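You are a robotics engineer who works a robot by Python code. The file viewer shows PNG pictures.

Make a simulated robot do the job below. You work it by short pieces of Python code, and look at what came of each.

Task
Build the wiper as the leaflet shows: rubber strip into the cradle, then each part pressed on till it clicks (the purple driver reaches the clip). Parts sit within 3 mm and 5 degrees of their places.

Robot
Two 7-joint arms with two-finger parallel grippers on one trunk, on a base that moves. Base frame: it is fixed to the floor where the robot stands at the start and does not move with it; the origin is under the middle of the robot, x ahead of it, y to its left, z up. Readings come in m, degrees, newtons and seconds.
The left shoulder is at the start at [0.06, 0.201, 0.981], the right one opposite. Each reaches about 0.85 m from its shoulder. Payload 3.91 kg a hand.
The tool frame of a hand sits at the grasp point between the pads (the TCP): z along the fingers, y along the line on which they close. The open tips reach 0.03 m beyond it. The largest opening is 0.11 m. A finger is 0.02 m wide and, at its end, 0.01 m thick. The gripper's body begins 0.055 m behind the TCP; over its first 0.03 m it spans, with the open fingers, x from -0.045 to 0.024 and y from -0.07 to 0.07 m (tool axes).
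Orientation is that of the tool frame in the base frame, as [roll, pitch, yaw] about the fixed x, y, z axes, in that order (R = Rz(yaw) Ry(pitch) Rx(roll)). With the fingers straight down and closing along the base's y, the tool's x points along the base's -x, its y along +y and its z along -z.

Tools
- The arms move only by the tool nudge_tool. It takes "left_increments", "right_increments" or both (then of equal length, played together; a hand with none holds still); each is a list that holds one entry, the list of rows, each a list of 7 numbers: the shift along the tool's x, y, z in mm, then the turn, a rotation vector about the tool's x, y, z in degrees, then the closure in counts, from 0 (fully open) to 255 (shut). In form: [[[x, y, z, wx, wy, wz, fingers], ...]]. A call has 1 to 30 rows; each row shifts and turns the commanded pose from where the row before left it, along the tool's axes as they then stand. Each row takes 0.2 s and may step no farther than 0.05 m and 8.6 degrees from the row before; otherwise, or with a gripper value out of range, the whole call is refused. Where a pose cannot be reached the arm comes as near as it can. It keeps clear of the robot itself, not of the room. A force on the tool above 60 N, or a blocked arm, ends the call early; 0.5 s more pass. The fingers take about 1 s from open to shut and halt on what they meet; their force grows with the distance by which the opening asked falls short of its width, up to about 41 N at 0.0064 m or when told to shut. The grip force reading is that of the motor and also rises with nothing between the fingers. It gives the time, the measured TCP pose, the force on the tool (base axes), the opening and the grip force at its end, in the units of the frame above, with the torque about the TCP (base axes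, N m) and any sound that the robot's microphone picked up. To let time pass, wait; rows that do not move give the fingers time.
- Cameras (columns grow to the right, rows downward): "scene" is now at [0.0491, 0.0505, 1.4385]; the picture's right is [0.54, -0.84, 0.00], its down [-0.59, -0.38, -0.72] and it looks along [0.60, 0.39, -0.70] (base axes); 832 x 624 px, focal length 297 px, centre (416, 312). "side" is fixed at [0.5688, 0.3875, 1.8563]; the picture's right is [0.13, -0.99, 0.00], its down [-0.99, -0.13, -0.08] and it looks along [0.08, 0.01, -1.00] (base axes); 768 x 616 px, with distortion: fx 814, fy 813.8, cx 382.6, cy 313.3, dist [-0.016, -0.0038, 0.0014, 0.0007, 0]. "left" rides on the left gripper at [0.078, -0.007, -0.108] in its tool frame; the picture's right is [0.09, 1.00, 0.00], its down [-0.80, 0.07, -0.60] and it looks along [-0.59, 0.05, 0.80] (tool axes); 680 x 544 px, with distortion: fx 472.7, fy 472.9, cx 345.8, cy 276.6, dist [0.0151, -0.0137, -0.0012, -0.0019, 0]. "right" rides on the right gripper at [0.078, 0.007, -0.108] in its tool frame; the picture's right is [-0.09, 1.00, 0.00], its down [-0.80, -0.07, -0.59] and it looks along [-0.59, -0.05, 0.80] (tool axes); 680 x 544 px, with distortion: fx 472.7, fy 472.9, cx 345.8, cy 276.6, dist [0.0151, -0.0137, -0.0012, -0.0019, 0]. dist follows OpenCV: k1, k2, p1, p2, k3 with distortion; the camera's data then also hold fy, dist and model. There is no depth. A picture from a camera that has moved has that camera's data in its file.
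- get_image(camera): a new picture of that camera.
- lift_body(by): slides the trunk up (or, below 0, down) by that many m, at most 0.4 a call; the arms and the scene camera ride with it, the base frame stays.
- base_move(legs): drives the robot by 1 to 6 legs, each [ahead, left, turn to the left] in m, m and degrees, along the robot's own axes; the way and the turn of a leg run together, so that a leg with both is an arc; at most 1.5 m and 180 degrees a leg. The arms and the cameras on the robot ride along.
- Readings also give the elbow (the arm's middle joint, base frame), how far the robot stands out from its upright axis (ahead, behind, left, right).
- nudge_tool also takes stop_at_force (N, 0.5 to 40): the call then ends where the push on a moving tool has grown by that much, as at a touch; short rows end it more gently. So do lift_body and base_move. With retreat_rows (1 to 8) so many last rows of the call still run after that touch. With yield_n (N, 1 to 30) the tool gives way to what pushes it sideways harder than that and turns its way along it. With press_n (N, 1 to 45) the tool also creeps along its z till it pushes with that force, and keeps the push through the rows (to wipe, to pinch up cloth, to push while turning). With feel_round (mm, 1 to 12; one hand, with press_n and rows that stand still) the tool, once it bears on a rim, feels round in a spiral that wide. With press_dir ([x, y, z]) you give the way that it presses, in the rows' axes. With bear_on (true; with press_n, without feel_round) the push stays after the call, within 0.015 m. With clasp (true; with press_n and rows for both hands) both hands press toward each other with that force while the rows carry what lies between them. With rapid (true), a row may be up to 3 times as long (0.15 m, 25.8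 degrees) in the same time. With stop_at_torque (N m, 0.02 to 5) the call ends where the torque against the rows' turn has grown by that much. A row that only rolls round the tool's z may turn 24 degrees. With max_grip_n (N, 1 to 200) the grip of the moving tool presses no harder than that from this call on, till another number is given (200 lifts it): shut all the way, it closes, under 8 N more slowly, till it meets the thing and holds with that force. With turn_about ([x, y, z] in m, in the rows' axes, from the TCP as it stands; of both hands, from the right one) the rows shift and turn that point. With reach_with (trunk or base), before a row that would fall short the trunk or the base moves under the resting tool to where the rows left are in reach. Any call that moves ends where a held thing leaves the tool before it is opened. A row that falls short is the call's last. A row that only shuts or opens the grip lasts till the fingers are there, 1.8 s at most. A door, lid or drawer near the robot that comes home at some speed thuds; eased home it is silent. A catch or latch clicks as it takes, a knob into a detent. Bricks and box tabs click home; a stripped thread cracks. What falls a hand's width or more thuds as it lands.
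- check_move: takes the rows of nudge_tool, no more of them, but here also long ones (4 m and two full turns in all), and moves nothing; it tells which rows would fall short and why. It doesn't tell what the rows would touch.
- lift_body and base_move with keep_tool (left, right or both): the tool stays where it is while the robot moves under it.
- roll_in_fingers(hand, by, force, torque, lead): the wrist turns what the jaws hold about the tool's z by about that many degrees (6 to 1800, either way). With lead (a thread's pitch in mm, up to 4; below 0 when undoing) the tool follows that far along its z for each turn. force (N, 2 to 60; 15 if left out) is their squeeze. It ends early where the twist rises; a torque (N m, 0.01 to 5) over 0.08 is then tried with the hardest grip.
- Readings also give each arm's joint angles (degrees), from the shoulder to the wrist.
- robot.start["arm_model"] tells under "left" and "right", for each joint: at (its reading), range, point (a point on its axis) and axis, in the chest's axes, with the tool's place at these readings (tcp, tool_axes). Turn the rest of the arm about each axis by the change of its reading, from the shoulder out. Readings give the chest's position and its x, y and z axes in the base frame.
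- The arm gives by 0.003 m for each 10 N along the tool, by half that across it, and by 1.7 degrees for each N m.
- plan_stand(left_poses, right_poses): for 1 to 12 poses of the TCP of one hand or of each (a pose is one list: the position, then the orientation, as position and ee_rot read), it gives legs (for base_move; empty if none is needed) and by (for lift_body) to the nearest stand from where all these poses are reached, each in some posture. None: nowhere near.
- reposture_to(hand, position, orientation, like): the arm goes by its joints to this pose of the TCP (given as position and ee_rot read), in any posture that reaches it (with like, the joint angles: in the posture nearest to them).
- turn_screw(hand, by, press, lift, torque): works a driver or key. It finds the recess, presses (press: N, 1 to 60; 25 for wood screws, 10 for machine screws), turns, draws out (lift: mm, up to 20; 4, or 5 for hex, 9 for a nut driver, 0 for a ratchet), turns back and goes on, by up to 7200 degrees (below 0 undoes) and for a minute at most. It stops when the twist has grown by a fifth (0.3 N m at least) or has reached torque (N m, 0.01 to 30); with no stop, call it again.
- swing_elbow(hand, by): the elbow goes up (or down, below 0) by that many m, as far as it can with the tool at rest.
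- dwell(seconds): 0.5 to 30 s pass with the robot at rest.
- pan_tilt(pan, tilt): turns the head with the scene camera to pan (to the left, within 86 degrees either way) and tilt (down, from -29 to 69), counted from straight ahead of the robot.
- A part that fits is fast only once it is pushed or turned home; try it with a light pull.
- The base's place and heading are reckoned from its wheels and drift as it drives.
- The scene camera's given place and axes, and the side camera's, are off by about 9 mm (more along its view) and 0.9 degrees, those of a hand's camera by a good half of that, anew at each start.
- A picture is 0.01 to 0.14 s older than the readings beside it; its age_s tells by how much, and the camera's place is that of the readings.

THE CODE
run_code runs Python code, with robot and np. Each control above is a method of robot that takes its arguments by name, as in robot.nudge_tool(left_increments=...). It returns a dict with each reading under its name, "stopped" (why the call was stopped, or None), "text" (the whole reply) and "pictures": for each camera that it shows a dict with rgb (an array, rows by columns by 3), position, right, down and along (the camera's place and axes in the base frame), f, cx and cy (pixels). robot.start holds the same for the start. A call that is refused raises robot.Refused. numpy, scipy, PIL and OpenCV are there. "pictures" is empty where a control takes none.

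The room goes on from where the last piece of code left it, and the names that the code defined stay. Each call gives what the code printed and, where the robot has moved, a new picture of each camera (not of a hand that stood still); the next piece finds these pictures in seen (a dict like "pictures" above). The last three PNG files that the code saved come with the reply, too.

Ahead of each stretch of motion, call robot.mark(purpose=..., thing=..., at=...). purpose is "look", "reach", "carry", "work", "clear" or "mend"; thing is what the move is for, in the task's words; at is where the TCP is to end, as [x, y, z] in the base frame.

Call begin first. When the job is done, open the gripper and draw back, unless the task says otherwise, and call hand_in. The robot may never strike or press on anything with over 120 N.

Request:
begin()

```text
The code runs in /workdir/runs/start0.
time_s: 0.0
left_position: [0.3931, 0.4354, 1.0519]
left_ee_rot: [-179.9, -0.1, 180.0]
left_ft_force: [-1.0, 0.3, 0.2]
left_wrist_torque: [0.02, -0.04, 0.0]
left_width: 0.1103
left_finger_force: 0.1
left_joint angles: [18.1, 7.1, -2.7, 82.2, -18.5, 83.7, -19.9]
left_elbow: [0.1012, 0.328, 1.2923]
right_position: [0.4429, 0.0488, 1.0607]
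right_ee_rot: [-180.0, -0.1, -180.0]
right_ft_force: [-0.3, 0.0, -0.1]
right_wrist_torque: [0.02, 0.01, -0.05]
right_width: 0.1101
right_finger_force: 0.0
right_joint angles: [-35.5, 37.7, 9.7, 68.4, -20.2, 88.8, 46.9]
right_elbow: [0.2265, -0.1815, 1.2731]
trunk travel left (down, up): [-0.425, 0.165]
robot x, y, heading: [-0.0041, 0.0032, 0.1]
stands out: [0.496, 0.287, 0.505, 0.297]
chest position: [0.0016, 0.0005, 0.9817]
chest axes: [[1.0, 0.0, -0.0016], [0.0, 1.0, -0.0011], [0.0016, 0.0011, 1.0]]
head pan, tilt: [32.6, 44.2]
at 0 s; pictures: scene, right, left, side
```

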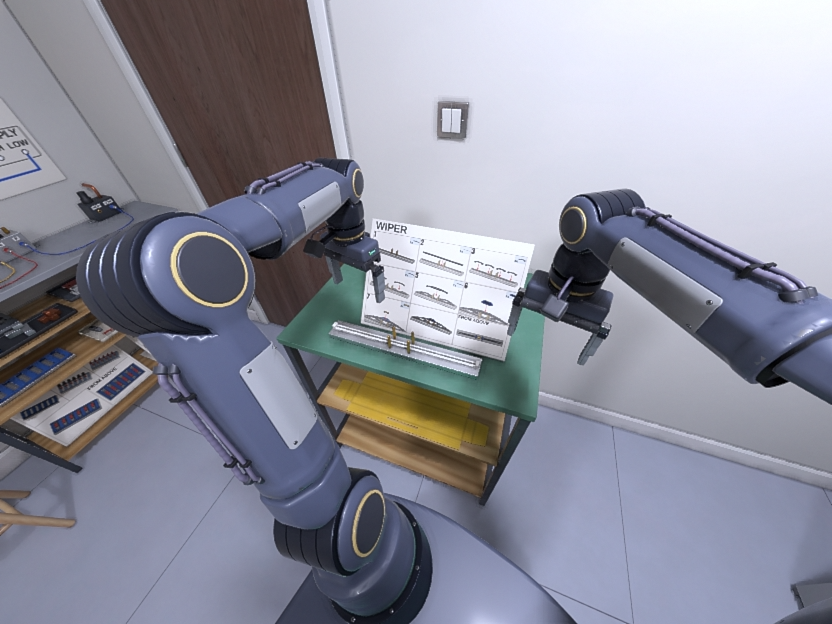

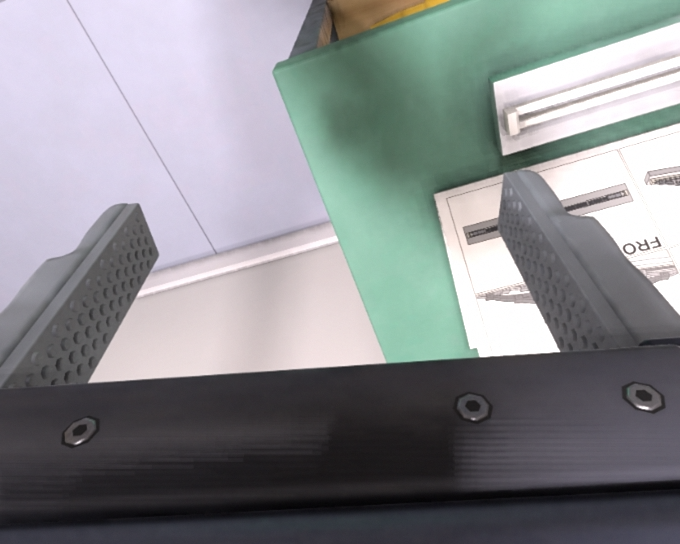

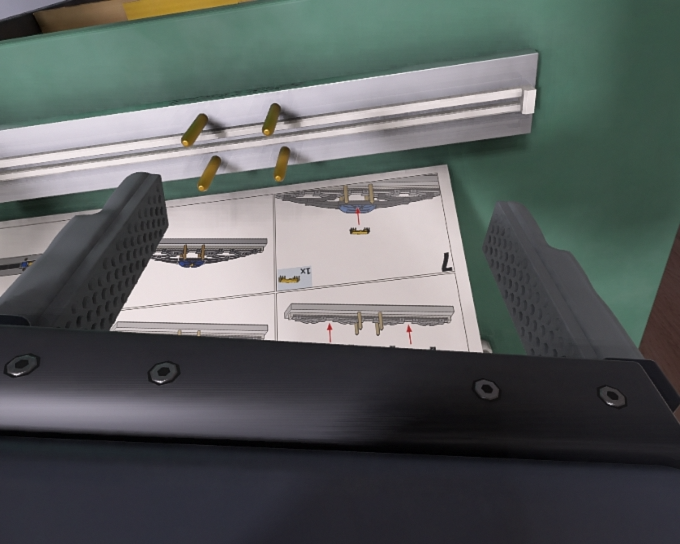

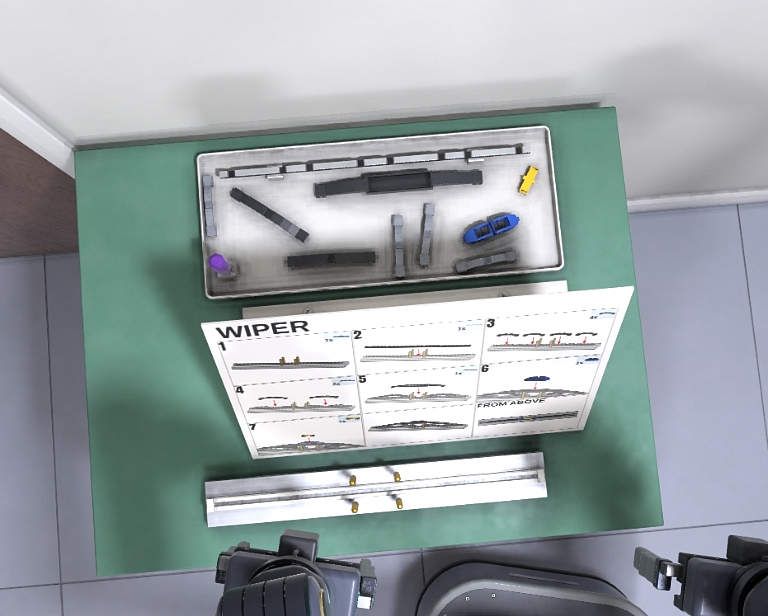

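```python
import numpy as np, cv2
from PIL import Image
print(robot.start.keys())
for k,v in robot.start.items():
    if k not in('pictures','text'): print(k, v)
P=robot.start['pictures']
for k,v in P.items():
    print(k,{a:b for a,b in v.items() if a!='rgb'})
def crop(p,box,s,name):
    im=Image.fromarray(p['rgb'] if isinstance(p,dict) else p).crop(box)
    im=im.resize((int(im.width*s),int(im.height*s)),Image.LANCZOS); im.save(name); return im
crop(P['side'],(190,270,650,470),3.5,'a.png')
crop(P['side'],(185,115,575,310),4,'b.png')
crop(P['scene'],(320,205,550,385),6,'c.png')
```

```text
dict_keys(['stopped', 'text', 'time_s', 'left_position', 'left_ee_rot', 'left_ft_force', 'left_wrist_torque', 'left_width', 'left_finger_force', 'left_joint angles', 'left_elbow', 'right_position', 'right_ee_rot', 'right_ft_force', 'right_wrist_torque', 'right_width', 'right_finger_force', 'right_joint angles', 'right_elbow', 'trunk travel left (down, up)', 'robot x, y, heading', 'stands out', 'chest position', 'chest axes', 'head pan, tilt', 'pictures', 'arm_model'])
stopped None
time_s 0.0
left_position [0.3931, 0.4354, 1.0519]
left_ee_rot [-179.9, -0.1, 180.0]
left_ft_force [-1.0, 0.3, 0.2]
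left_wrist_torque [0.02, -0.04, 0.0]
left_width 0.1103
left_finger_force 0.1
left_joint angles [18.1, 7.1, -2.7, 82.2, -18.5, 83.7, -19.9]
left_elbow [0.1012, 0.328, 1.2923]
right_position [0.4429, 0.0488, 1.0607]
right_ee_rot [-180.0, -0.1, -180.0]
right_ft_force [-0.3, 0.0, -0.1]
right_wrist_torque [0.02, 0.01, -0.05]
right_width 0.1101
right_finger_force 0.0
right_joint angles [-35.5, 37.7, 9.7, 68.4, -20.2, 88.8, 46.9]
right_elbow [0.2265, -0.1815, 1.2731]
trunk travel left (down, up) [-0.425, 0.165]
robot x, y, heading [-0.0041, 0.0032, 0.1]
stands out [0.496, 0.287, 0.505, 0.297]
chest position [0.0016, 0.0005, 0.9817]
chest axes [[1.0, 0.0, -0.0016], [0.0, 1.0, -0.0011], [0.0016, 0.0011, 1.0]]
head pan, tilt [32.6, 44.2]
arm_model {'left': {'at': [18.08, 7.09, -2.75, 82.19, -18.47, 83.66, -19.88], 'range': [[-129.0, 129.0], [-84.0, 118.0], [-147.0, 147.0], [2.0, 152.0], [-164.0, 164.0], [-115.0, 115.0], [-172.0, 172.0]], 'point': [[0.0586, 0.1453, -0.1507], [0.0584, 0.2004, 0.0005], [0.0701, 0.2384, 0.0938], [0.0976, 0.3272, 0.3114], [0.1909, 0.361, 0.3006], [0.3893, 0.4327, 0.2777], [0.3894, 0.4328, 0.2076]], 'axis': [[-0.0015, 0.3419, 0.9397], [-0.3099, 0.8933, -0.3255], [-0.1159, -0.3753, -0.9196], [-0.3547, 0.8804, -0.3146], [-0.9349, -0.3381, 0.1081], [-0.34, 0.9404, 0.0004], [-0.0021, -0.0012, 1.0]], 'slides': [False, False, False, False, False, False, False], 'tcp': [0.3897, 0.4329, 0.0726], 'tool_axes': [[-1.0, 0.0, -0.0021], [0.0, 1.0, 0.0012], [0.0021, 0.0012, -1.0]]}, 'right': {'at': [-35.54, 37.69, 9.66, 68.44, -20.2, 88.81, 46.95], 'range': [[-129.0, 129.0], [-84.0, 118.0], [-147.0, 147.0], [2.0, 152.0], [-164.0, 164.0], [-115.0, 115.0], [-172.0, 172.0]], 'point': [[0.0586, -0.1471, -0.151], [0.0584, -0.2024, 0.0001], [0.1087, -0.1962, 0.0879], [0.2261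, -0.1816, 0.2928], [0.2942, -0.1087, 0.291], [0.439, 0.0463, 0.2871], [0.4392, 0.0464, 0.2171]], 'axis': [[0.0015, 0.3439, -0.939], [-0.5817, 0.7641, 0.2789], [0.4961, 0.0616, 0.8661], [-0.6816, 0.6455, 0.3446], [0.6825, 0.7306, -0.0185], [-0.7308, 0.6826, -0.0007], [0.002, 0.0012, -1.0]], 'slides': [False, False, False, False, False, False, False], 'tcp': [0.4395, 0.0466, 0.0821], 'tool_axes': [[-1.0, 0.0, -0.002], [0.0, 1.0, 0.0012], [0.002, 0.0012, -1.0]]}}
scene {'position': array([0.0491, 0.0505, 1.4385]), 'right': array([ 0.5384, -0.8427,  0.    ]), 'down': array([-0.589 , -0.3763, -0.7152]), 'along': array([ 0.6027,  0.3851, -0.6989]), 'f': 296.7, 'cx': 416.0, 'cy': 312.0, 'age_s': 0.027}
right {'position': array([0.3642, 0.0559, 1.1695]), 'right': array([ 8.85e-02,  9.96e-01, -8.00e-04]), 'down': array([ 0.8012, -0.0708,  0.5942]), 'along': array([ 0.5918, -0.0533, -0.8044]), 'f': 472.7, 'cx': 345.8, 'cy': 276.6, 'fy': 472.9, 'dist': array([ 0.0151, -0.0137, -0.0012, -0.0019,  0.    ]), 'model': 'radial', 'age_s': 0.033}
left {'position': array([0.3151, 0.4283, 1.1594]), 'right': array([-0.0874,  0.9961, -0.0017]), 'down': array([0.8016, 0.0714, 0.5936]), 'along': array([ 0.5915,  0.0504, -0.8047]), 'f': 472.7, 'cx': 345.8, 'cy': 276.6, 'fy': 472.9, 'dist': array([ 0.0151, -0.0137, -0.0012, -0.0019,  0.    ]), 'model': 'radial', 'age_s': 0.035}
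side {'position': array([0.5688, 0.3875, 1.8563]), 'right': array([ 0.1347, -0.9909,  0.    ]), 'down': array([-0.9876, -0.1343, -0.0814]), 'along': array([ 0.0806,  0.011 , -0.9967]), 'f': 814.0, 'cx': 382.6, 'cy': 313.3, 'fy': 813.8, 'dist': array([-0.016 , -0.0038,  0.0014,  0.0007,  0.    ]), 'model': 'radial', 'age_s': 0.109}
at 0 s; pictures: a.png, b.png, c.png
```

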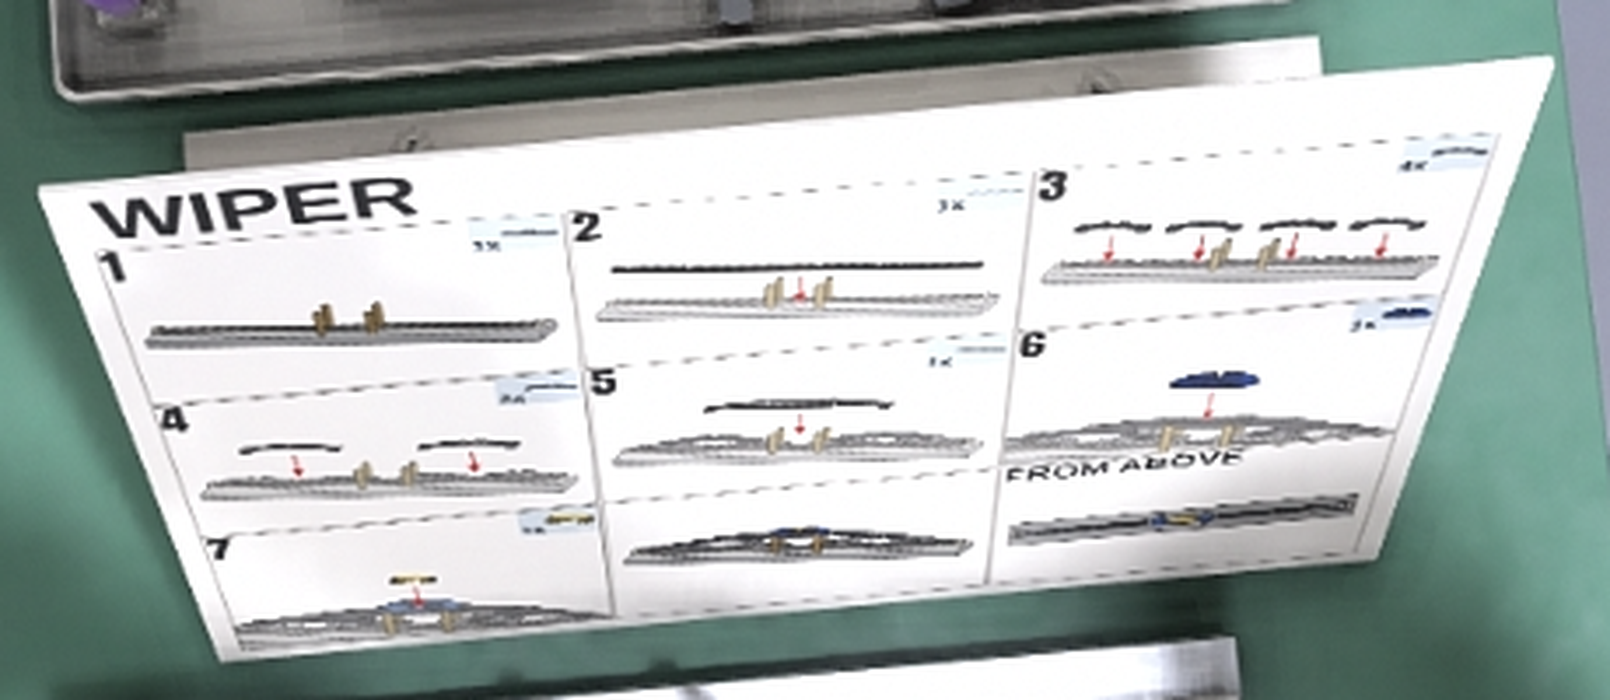

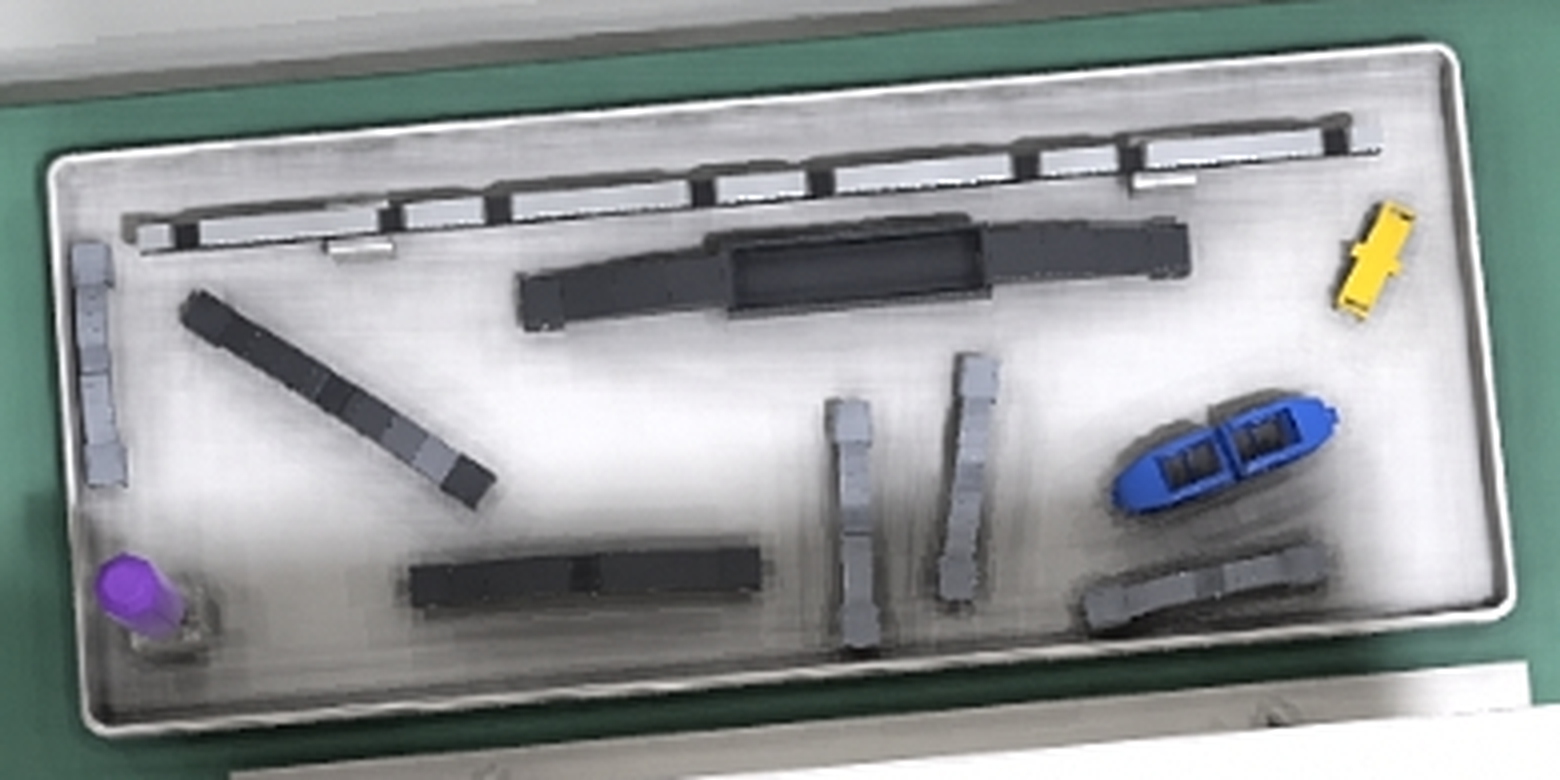

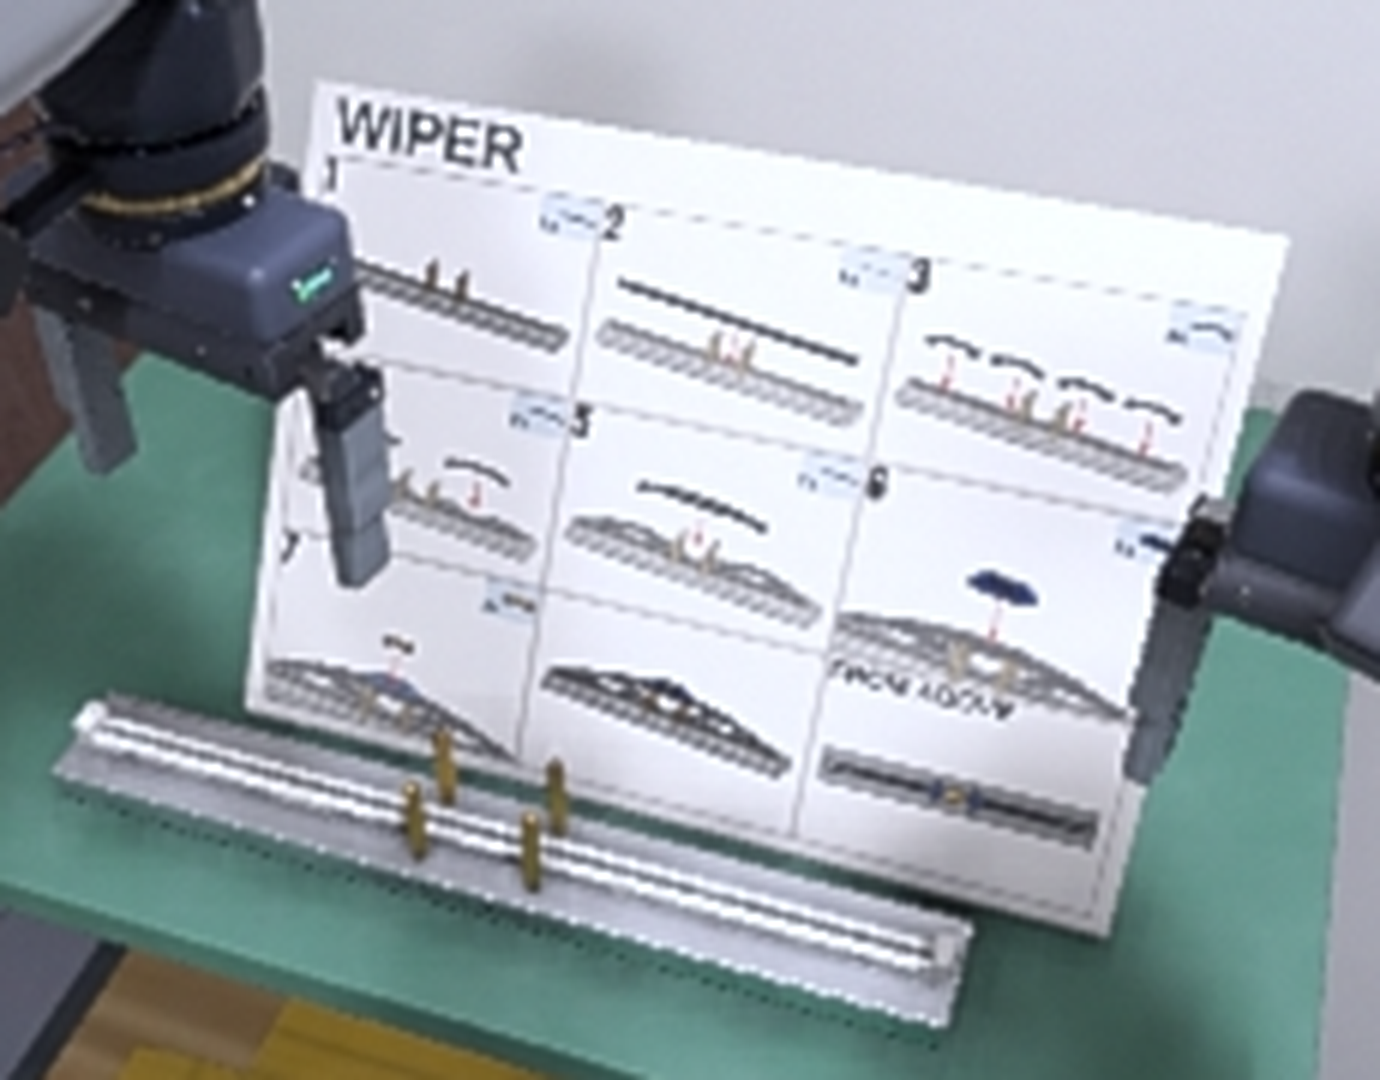

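```python
im=Image.fromarray(P['left']['rgb']).crop((0,20,560,360)).rotate(180); im=im.resize((im.width*3,im.height*3),Image.LANCZOS); im.save('a.png')
im=Image.fromarray(P['right']['rgb']).crop((400,0,680,370)).rotate(180); im=im.resize((im.width*3,im.height*3),Image.LANCZOS); im.save('b.png')
crop(P['side'],(190,435,570,545),4,'c.png')
```

```text
at 0 s; pictures: a.png, b.png, c.png
```

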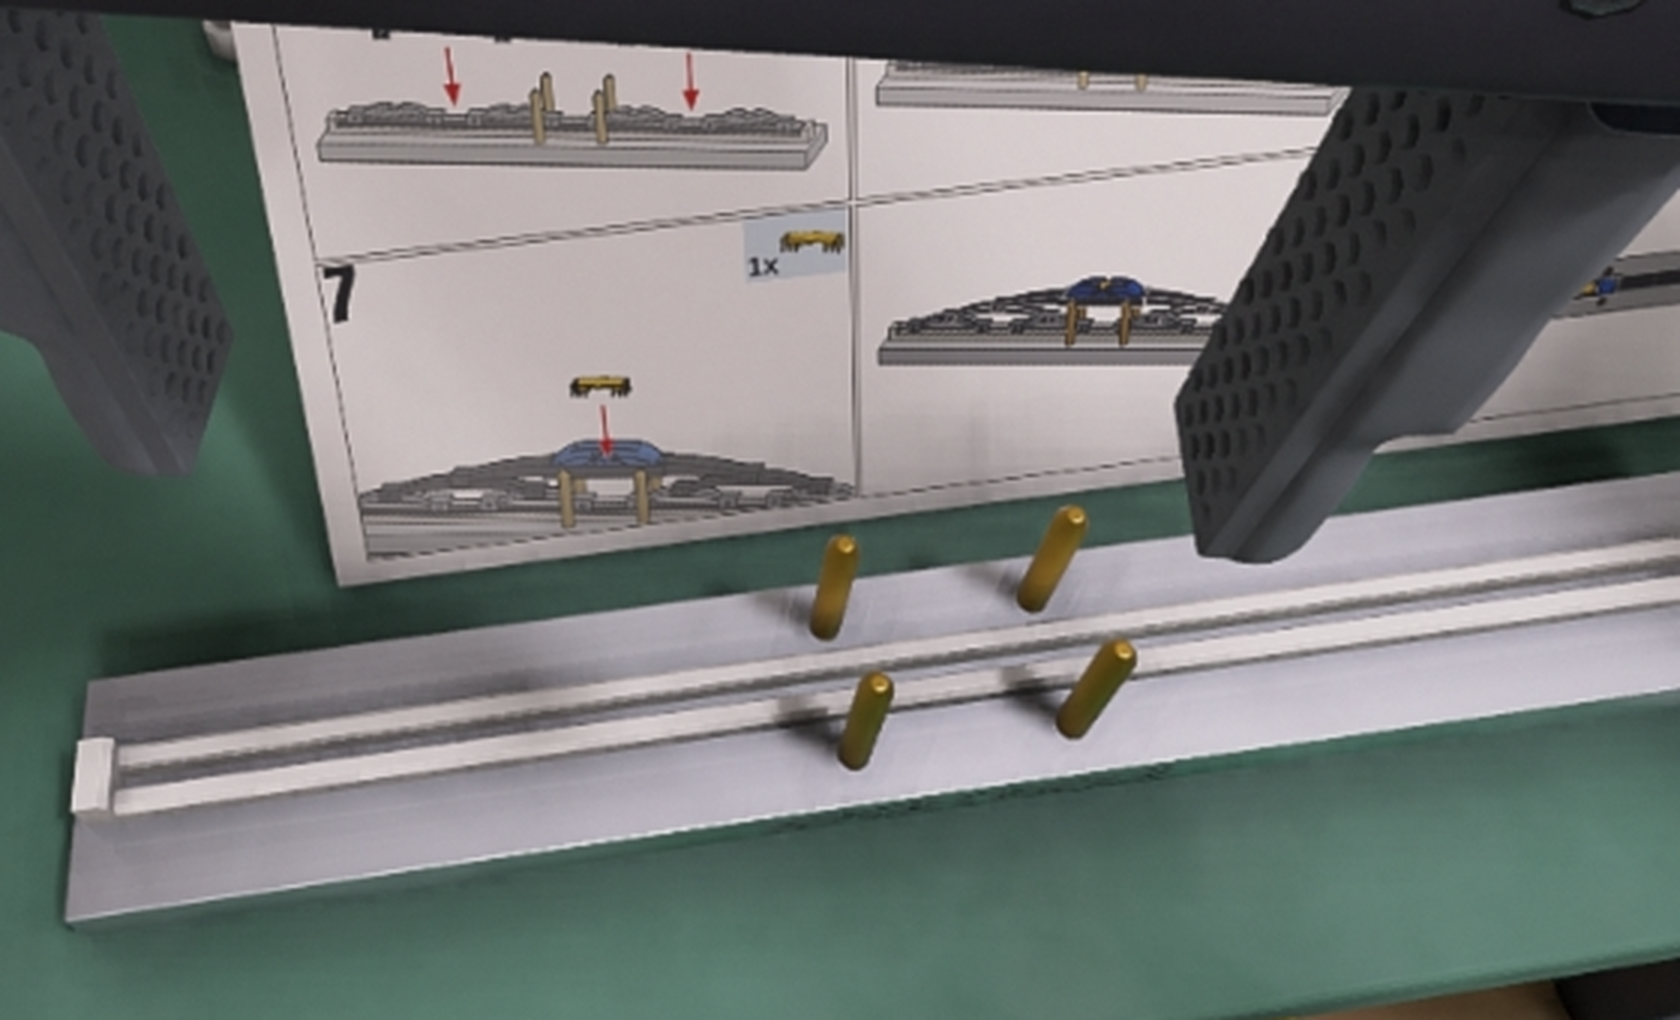

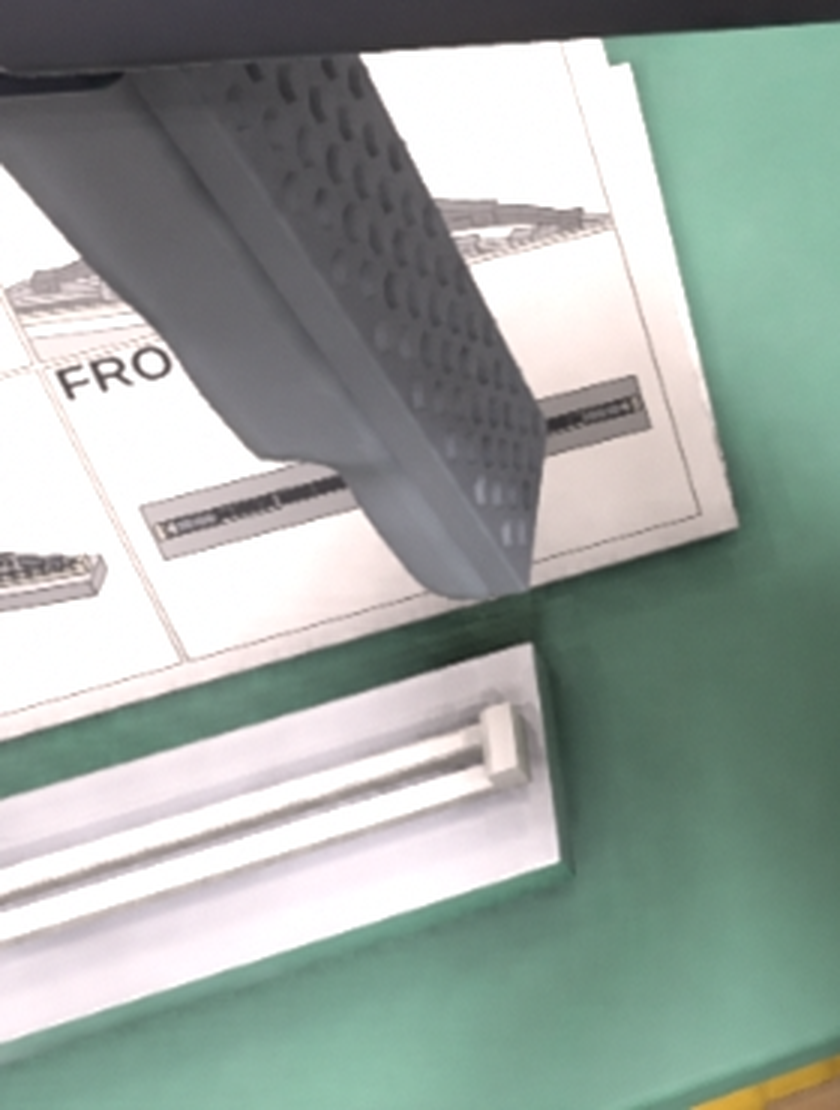

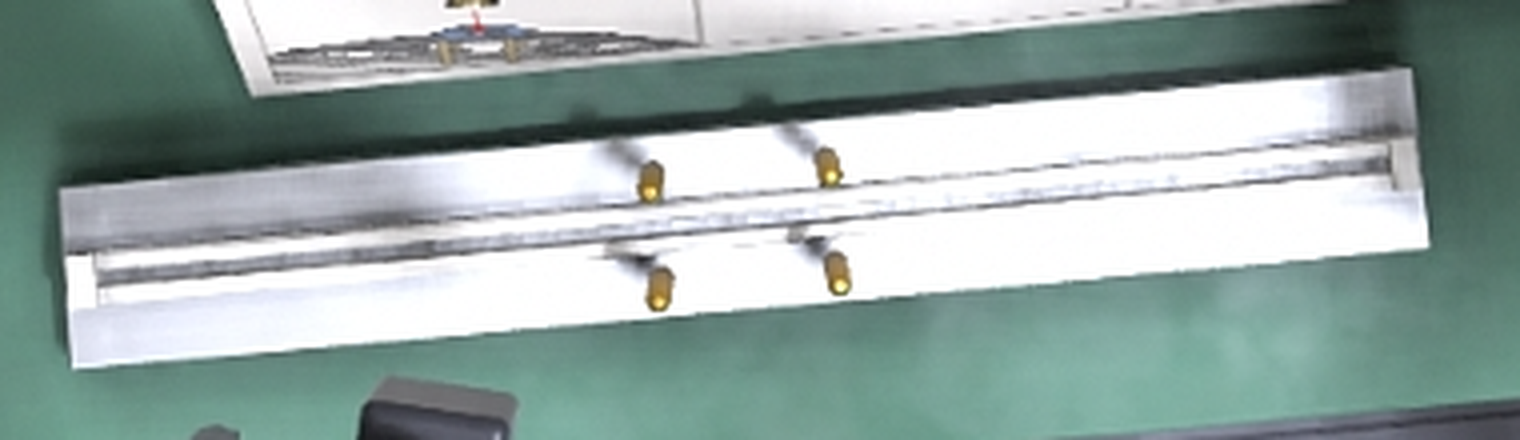

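```python
from scipy.spatial.transform import Rotation as Rot
from scipy.optimize import least_squares
np.set_printoptions(precision=4,suppress=True,linewidth=160)
def Kof(p): return np.array([[p['f'],0,p['cx']],[0,p.get('fy',p['f']),p['cy']],[0,0,1.]])
def Dof(p): return np.array(p.get('dist',np.zeros(5)),float)
def Rof(p):
    M=np.array([p['right'],p['down'],p['along']],float).T
    u,s,vt=np.linalg.svd(M); return u@vt
def ray(p,uv):
    n=cv2.undistortPoints(np.array([[uv]],float),Kof(p),Dof(p))[0,0]
    d=Rof(p)@np.array([n[0],n[1],1.]); return np.array(p['position'],float),d/np.linalg.norm(d)
def proj(p,X):
    X=np.atleast_2d(np.array(X,float)); Xc=(X-np.array(p['position']))@Rof(p)
    uv,_=cv2.projectPoints(Xc,np.zeros(3),np.zeros(3),Kof(p),Dof(p)); return uv[:,0]
def onz(p,uv,z):
    o,d=ray(p,uv); return o+d*(z-o[2])/d[2]
def tri(obs):
    A=np.zeros((3,3));b=np.zeros(3)
    for p,uv in obs:
        o,d=ray(p,uv);M=np.eye(3)-np.outer(d,d);A+=M;b+=M@o
    X=np.linalg.solve(A,b)
    return X,[np.round(proj(p,X)[0]-np.array(uv),1).tolist() for p,uv in obs]
S,C,L,R_=P['side'],P['scene'],P['left'],P['right']
def sc(x,y): return (320+x/6-.5,205+y/6-.5)
def sd(x,y): return (190+x/4-.5,435+y/4-.5)
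def lf(x,y): return (560-x/3-.5,360-y/3-.5)
def rt(x,y): return (680-x/3-.5,370-y/3-.5)
pts={
'plate far left':[(S,sd(60,188)),(L,lf(90,682)),(C,sc(110,697))],
'plate near left':[(S,sd(73,368)),(L,lf(66,920)),(C,sc(54,770))],
'plate far right':[(S,sd(1410,68)),(R_,rt(532,643)),(C,sc(972,926))],
'plate near right':[(S,sd(1428,246)),(R_,rt(560,860)),(C,sc(946,1024))],
'pin FL':[(S,sd(650,188)),(L,lf(845,545)),(C,sc(441,735))],
'pin FR':[(S,sd(828,172)),(L,lf(1075,515)),(C,sc(555,766))],
'pin NL':[(S,sd(658,297)),(L,lf(879,683)),(C,sc(411,789))],
'pin NR':[(S,sd(838,281)),(L,lf(1124,650)),(C,sc(530,818))],
'leaf BL':[(S,(190+221/3.5,270+660/3.5)),(L,lf(340,587)),(C,sc(246,710))],
'leaf BR':[(S,(190+1378/3.5,270+558/3.5)),(R_,rt(737,526)),(C,sc(1108,938))],
'leaf TL':[(S,(190+40/3.5,270+187/3.5)),(C,sc(318,82))],
'leaf TR':[(S,(190+1553/3.5,270+58/3.5)),(C,sc(1288,238))],
'table NR':[(S,(663,525)),(C,(535,418)),(R_,(274,68))],
'table NL':[(S,(97,576)),(C,(278,337))],
}
for k,o in pts.items(): print(k,*tri(o))
```

```text
plate far left [0.4231 0.5766 0.8191] [[13.8, -7.0], [6.7, 0.3], [-5.2, -0.1]]
plate near left [0.3704 0.5627 0.8241] [[14.4, -7.7], [6.8, 1.0], [-6.1, -0.1]]
plate far right [0.5132 0.1646 0.8276] [[11.2, -3.5], [4.8, 0.2], [-4.7, 0.8]]
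plate near right [0.4598 0.1527 0.8306] [[11.5, -3.5], [6.6, 0.9], [-4.9, 1.2]]
pin FL [0.4515 0.3954 0.8714] [[10.8, -5.0], [0.6, 1.2], [-5.5, -0.1]]
pin FR [0.4631 0.3439 0.8711] [[10.3, -4.9], [-0.6, 0.6], [-5.5, -0.0]]
pin NL [0.4205 0.3885 0.8711] [[11.0, -5.5], [0.8, -0.4], [-5.5, -0.4]]
pin NR [0.4324 0.3368 0.8723] [[10.4, -5.3], [-1.2, 0.4], [-5.9, -0.0]]
leaf BL [0.4571 0.522  0.8104] [[12.9, -5.8], [3.9, 1.6], [-5.3, -0.0]]
leaf BR [0.5459 0.1145 0.8191] [[10.3, -2.4], [3.5, 0.6], [-4.5, 0.7]]
leaf TL [0.6066 0.5598 1.0644] [[11.6, -6.0], [-4.7, -0.5]]
leaf TR [0.6939 0.15   1.0718] [[8.6, -1.8], [-3.8, 0.5]]
table NR [0.4391 0.002  0.8177] [[9.9, -1.1], [-4.5, 0.1], [4.3, -0.3]]
table NL [0.291  0.6959 0.8043] [[15.3, -11.4], [-8.5, -0.8]]
at 0 s; pictures: none, as the robot has not moved
```

```python
def pose(r,h):
    return np.array(r[h+'_position'],float),Rot.from_euler('xyz',r[h+'_ee_rot'],degrees=True).as_matrix()
def zoom(p,c,hw,s,marks=(),grid=10,gamma=1.0):
    rgb=p['rgb'] if isinstance(p,dict) else p
    hw=(hw,hw) if np.isscalar(hw) else hw
    x0,y0=int(c[0]-hw[0]),int(c[1]-hw[1]); x1,y1=x0+2*hw[0],y0+2*hw[1]
    im=np.array(Image.fromarray(rgb).crop((x0,y0,x1,y1)).resize((int(2*hw[0]*s),int(2*hw[1]*s)),Image.BICUBIC)).copy()
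    if gamma!=1: im=(255*(im/255.)**gamma).astype(np.uint8)
    if grid:
        for x in range((x0//grid+1)*grid,x1,grid):
            X=int((x-x0+.5)*s); cv2.line(im,(X,0),(X,8),(255,255,0),1); cv2.putText(im,str(x),(X-12,20),0,.38,(255,0,0),1,cv2.LINE_AA)
        for y in range((y0//grid+1)*grid,y1,grid):
            Y=int((y-y0+.5)*s); cv2.line(im,(0,Y),(8,Y),(255,255,0),1); cv2.putText(im,str(y),(10,Y+4),0,.38,(255,0,0),1,cv2.LINE_AA)
    for m in marks:
        cv2.drawMarker(im,(int((m[0]-x0+.5)*s),int((m[1]-y0+.5)*s)),(255,0,255),cv2.MARKER_CROSS,9,1)
    return im
def sheet(ims,cols,name):
    h=max(i.shape[0] for i in ims);w=max(i.shape[1] for i in ims);rows=-(-len(ims)//cols)
    o=np.zeros((rows*h,cols*w,3),np.uint8)
    for k,i in enumerate(ims): o[k//cols*h:k//cols*h+i.shape[0],k%cols*w:k%cols*w+i.shape[1]]=i
    Image.fromarray(o).save(name)
r0=robot.start
def tips(r,h):
    p,R=pose(r,h);w=r[h+'_width']/2
    return np.array([p+R@np.array([x,s*(w+t),.03]) for s in(-1,1) for t in(0,.01) for x in(-.01,.01)])
ims=[]
for h,cam in(('left',L),('right',R_)):
    uv=proj(cam,tips(r0,h)); print(h,uv.round(1).tolist())
    ims+= [zoom(cam,uv[:4].mean(0),50,6,uv,gamma=.7),zoom(cam,uv[4:].mean(0),50,6,uv,gamma=.7)]
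sheet(ims,2,'a.png')
ims=[]
for h in('left','right'):
    uv=proj(C,tips(r0,h)); print(h,uv.round(1).tolist())
    ims+= [zoom(C,uv[:4].mean(0),25,12,uv),zoom(C,uv[4:].mean(0),25,12,uv)]
sheet(ims,2,'b.png')
ims=[]
for h in('left','right'):
    uv=proj(S,tips(r0,h)); print(h,uv.round(1).tolist())
    ims+= [zoom(S,uv[:4].mean(0),37,8,uv),zoom(S,uv[4:].mean(0),37,8,uv)]
sheet(ims,2,'c.png')
```

```text
left [[181.8, 233.5], [174.1, 178.8], [151.5, 231.2], [141.3, 176.1], [501.1, 257.3], [518.5, 206.6], [528.9, 259.3], [548.4, 208.9]]
right [[193.0, 256.5], [175.7, 206.1], [165.2, 258.6], [145.9, 208.5], [508.8, 233.0], [516.2, 178.9], [538.6, 230.8], [548.5, 176.3]]
left [[375.0, 295.7], [369.0, 301.0], [378.7, 297.4], [372.8, 302.8], [336.7, 278.5], [330.4, 283.2], [333.4, 277.1], [327.1, 281.7]]
right [[571.4, 356.1], [568.7, 364.2], [577.5, 358.6], [575.0, 366.9], [509.2, 330.3], [505.3, 337.2], [504.0, 328.1], [500.1, 334.9]]
left [[367.7, 544.6], [364.9, 564.7], [377.5, 546.0], [374.8, 566.1], [259.2, 529.4], [256.3, 549.5], [249.4, 528.1], [246.5, 548.1]]
right [[758.2, 548.7], [756.2, 569.0], [768.1, 550.0], [766.1, 570.3], [648.9, 533.8], [646.7, 554.1], [638.9, 532.5], [636.7, 552.7]]
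at 0 s; pictures: a.png, b.png, c.png
```

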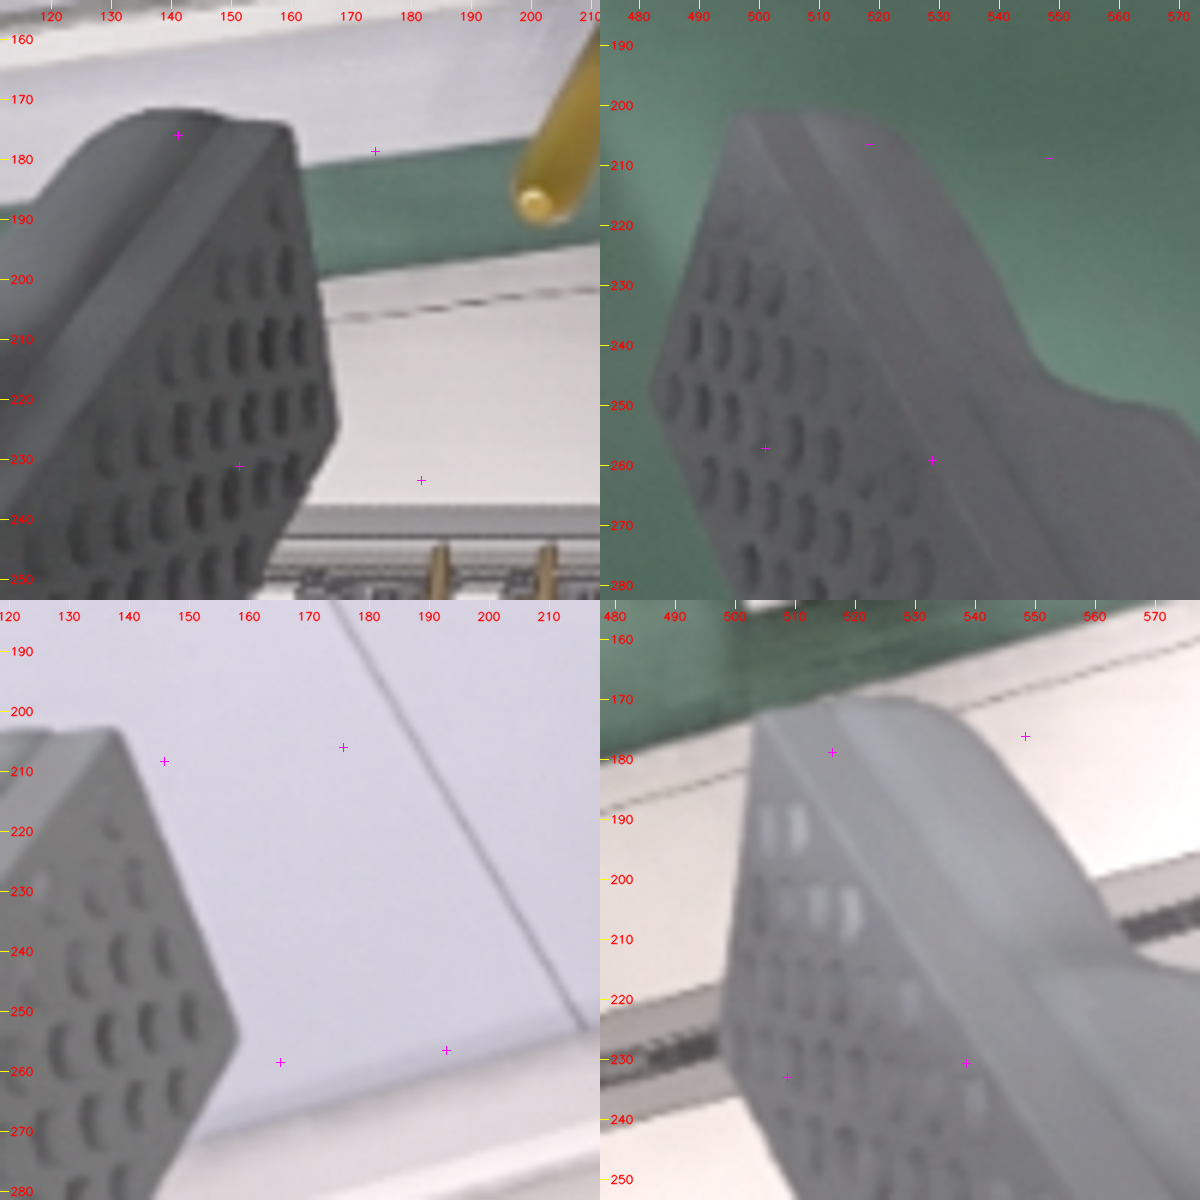

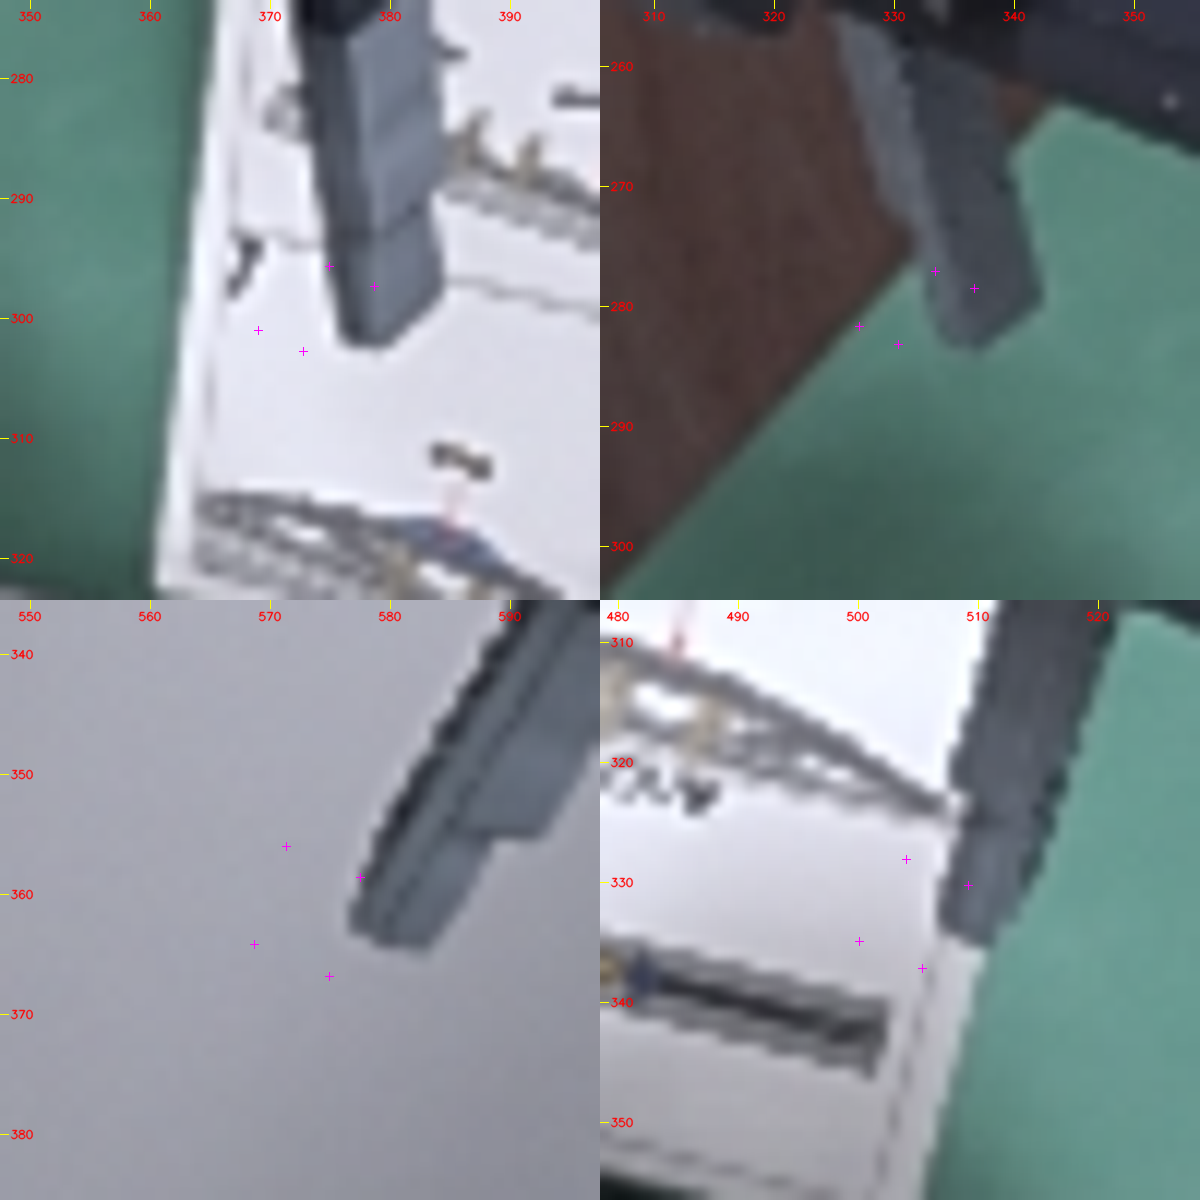

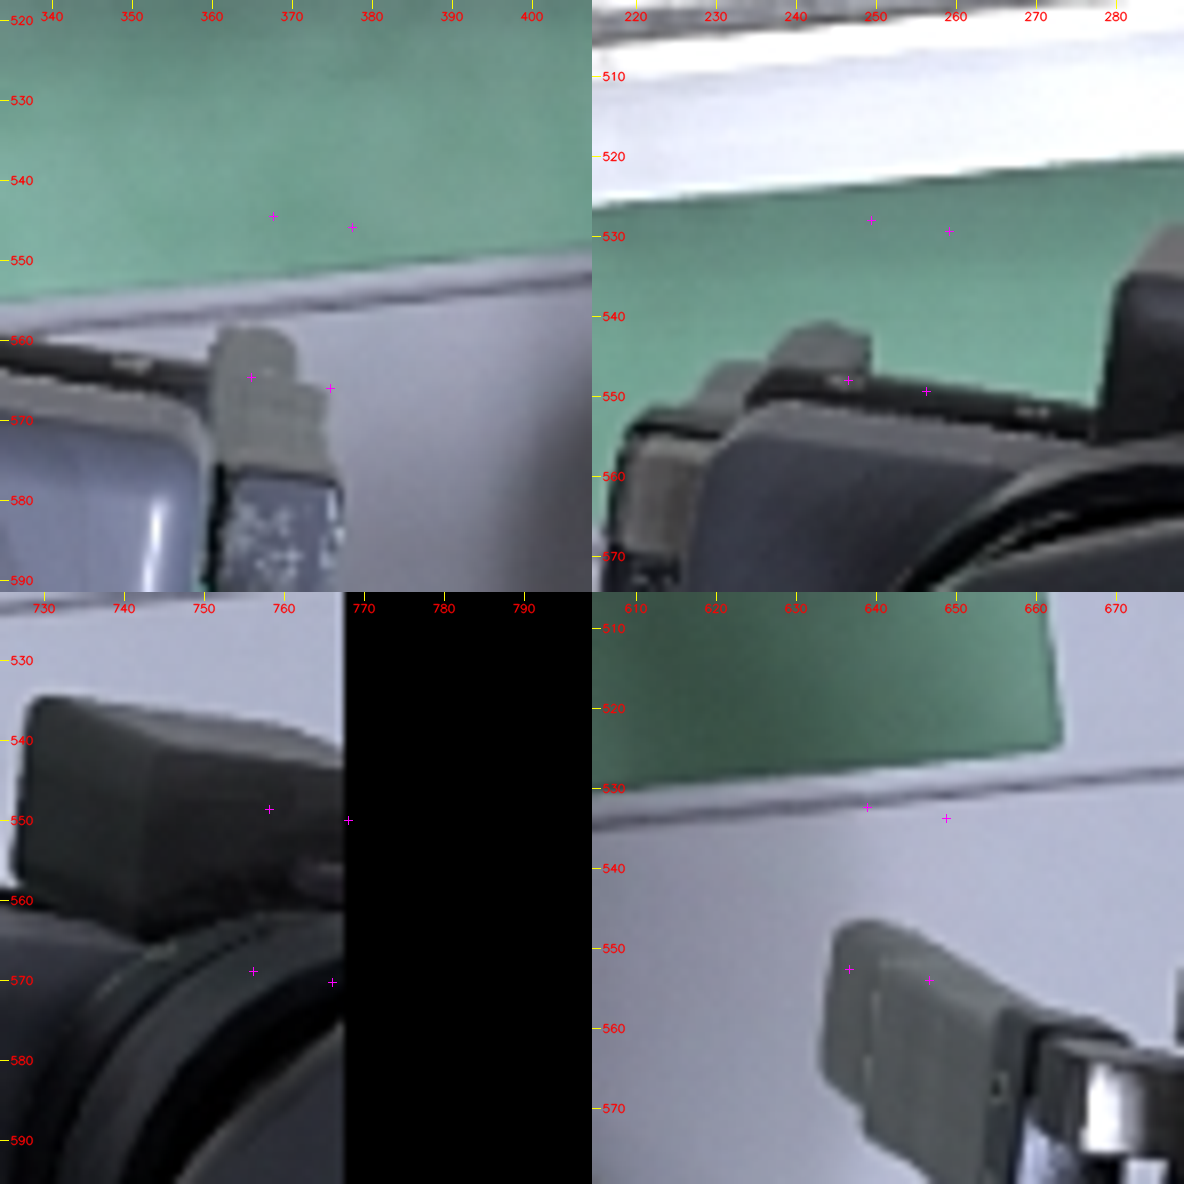

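```python
def corr(p,d):
    R=Rof(p); q=dict(p); R2=R@Rot.from_rotvec(d[3:6]).as_matrix()
    q['position']=np.array(p['position'])+R@d[:3]; q['right'],q['down'],q['along']=R2.T; return q
camn=['side','scene','left','right']
PR={'side':[.006,.006,.01,.01,.01,.01],'scene':[.006,.006,.01,.01,.01,.01],'left':[.003,.003,.005,.006,.006,.006],'right':[.003,.003,.005,.006,.006,.006]}
nm={id(S):'side',id(C):'scene',id(L):'left',id(R_):'right'}
fing=[('left','left',-1,-1,(168,225),.7),('left','left',1,-1,(160.3,174),.7),('left','left',-1,1,(481.5,247),.7),('left','left',1,1,(496.5,201),.7),
('right','right',-1,-1,(158.5,254.5),.7),('right','right',1,-1,(138.3,202.3),.7),('right','right',-1,1,(497,224),1),('right','right',1,1,(503.3,171.5),.7),
('scene','left',-1,1,(342.6,279),.6),('scene','left',1,1,(336.7,283.8),.6),('scene','left',1,-1,(376,302.5),.7),('scene','right',1,1,(511,335.5),.7),('scene','right',1,-1,(576.5,363.5),1),
('side','left',-1,-1,(360.8,558),1),('side','left',-1,1,(249.5,542.3),1)]
names=list(pts)
X0=np.array([tri(pts[k])[0] for k in names])
def res(x):
    cs={c:corr(P[c],x[6*i:6*i+6]) for i,c in enumerate(camn)}
    hw,tz=x[24:26]; X=x[26:].reshape(-1,3); r=[]
    for i,c in enumerate(camn): r+=list(x[6*i:6*i+6]/PR[c])
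    r+=[(hw-.0095)/.001,(tz-.03)/.0007]
    for c,h,sx,sy,uv,sg in fing:
        p,R=pose(r0,h); r+=list((proj(cs[c],p+R@[sx*hw,sy*r0[h+'_width']/2,tz])[0]-uv)/sg)
    for k,Xk in zip(names,X):
        for p,uv in pts[k]: r+=list((proj(cs[nm[id(p)]],Xk)[0]-uv)/(.7 if not k.startswith('table') else 1.5))
    for g in([0,1,2,3],[4,5,6,7],[8,9],[10,11],[12,13]):
        r+=list((X[g,2]-X[g,2].mean())/.0003)
    return np.array(r)
sol=least_squares(res,np.r_[np.zeros(24),.0095,.03,X0.ravel()],x_scale=.01)
x=sol.x; print(sol.cost,x[24:26])
CAL={c:x[6*i:6*i+6] for i,c in enumerate(camn)}
for c in camn: print(c,CAL[c][:3]*1000,np.degrees(CAL[c][3:]))
W=dict(zip(names,x[26:].reshape(-1,3)))
for k in W: print(k,W[k])
print(sol.fun[26:].round(1))
Sc=corr(S,CAL['side']);Cc=corr(C,CAL['scene'])
```

```text
26.435901914816316 [0.0093 0.0299]
side [-0.6889 -1.4558 11.7865] [ 0.5119  0.4845 -0.2704]
scene [-2.0394  0.9351 -2.8539] [ 0.0986 -0.9456  0.4201]
left [ 4.4422  2.2645 -3.8618] [-0.2637  0.4315  0.1973]
right [ 6.6671  0.8306 10.8279] [0.1554 0.274  0.4174]
plate far left [0.4258 0.5824 0.8177]
plate near left [0.3725 0.5702 0.8177]
plate far right [0.521  0.1704 0.8177]
plate near right [0.4675 0.1584 0.8177]
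pin FL [0.4566 0.4008 0.8643]
pin FR [0.4686 0.3485 0.8644]
pin NL [0.4254 0.3936 0.8643]
pin NR [0.4374 0.341  0.8644]
leaf BL [0.4605 0.5287 0.8065]
leaf BR [0.5546 0.1204 0.8066]
leaf TL [0.6081 0.5624 1.0651]
leaf TR [0.7018 0.1544 1.0651]
table NR [0.4481 0.0057 0.8   ]
table NL [0.2903 0.7006 0.8   ]
[ 0.1 -0.5 -0.3  0.3  0.4  0.6 -0.2 -0.3  0.1 -1.2  0.2  0.6 -0.   1.9 -0.1 -0.7  0.1  1.   0.4  0.3 -0.9 -1.7  1.   1.  -0.7 -0.6 -0.8 -0.   0.1 -0.1  0.2
  0.1  0.2 -0.1  0.5 -0.6 -0.2 -0.4 -0.2 -0.  -0.6  0.8  0.9 -0.3  0.4 -0.3 -0.1 -0.3  0.7 -0.5  0.3 -0.1 -0.3  0.8 -0.4  0.1 -0.2  0.   0.2  0.   0.4  0.
  0.2 -0.1  0.2 -0.3  0.   0.2  0.1 -0.   0.4 -0.5  0.6  0.2  0.3  0.1 -0.1  0.1 -0.3  0.5 -0.2  0.3 -0.1 -0.2 -1.   0.1 -0.7  0.1 -0.3 -0.2 -0.   0.1  0.2
 -0.2 -0.1 -0.   0.1  0.2 -0.9  0.6 -0.1 -0.5 -0.5  0.4  0.4 -0.5 -1.3  0.4 -0.   0.1 -0.1  0.  -0.   0.  -0.1  0.  -0.1  0.1 -0.   0.  -0.   0. ]
at 0 s; pictures: none, as the robot has not moved
```

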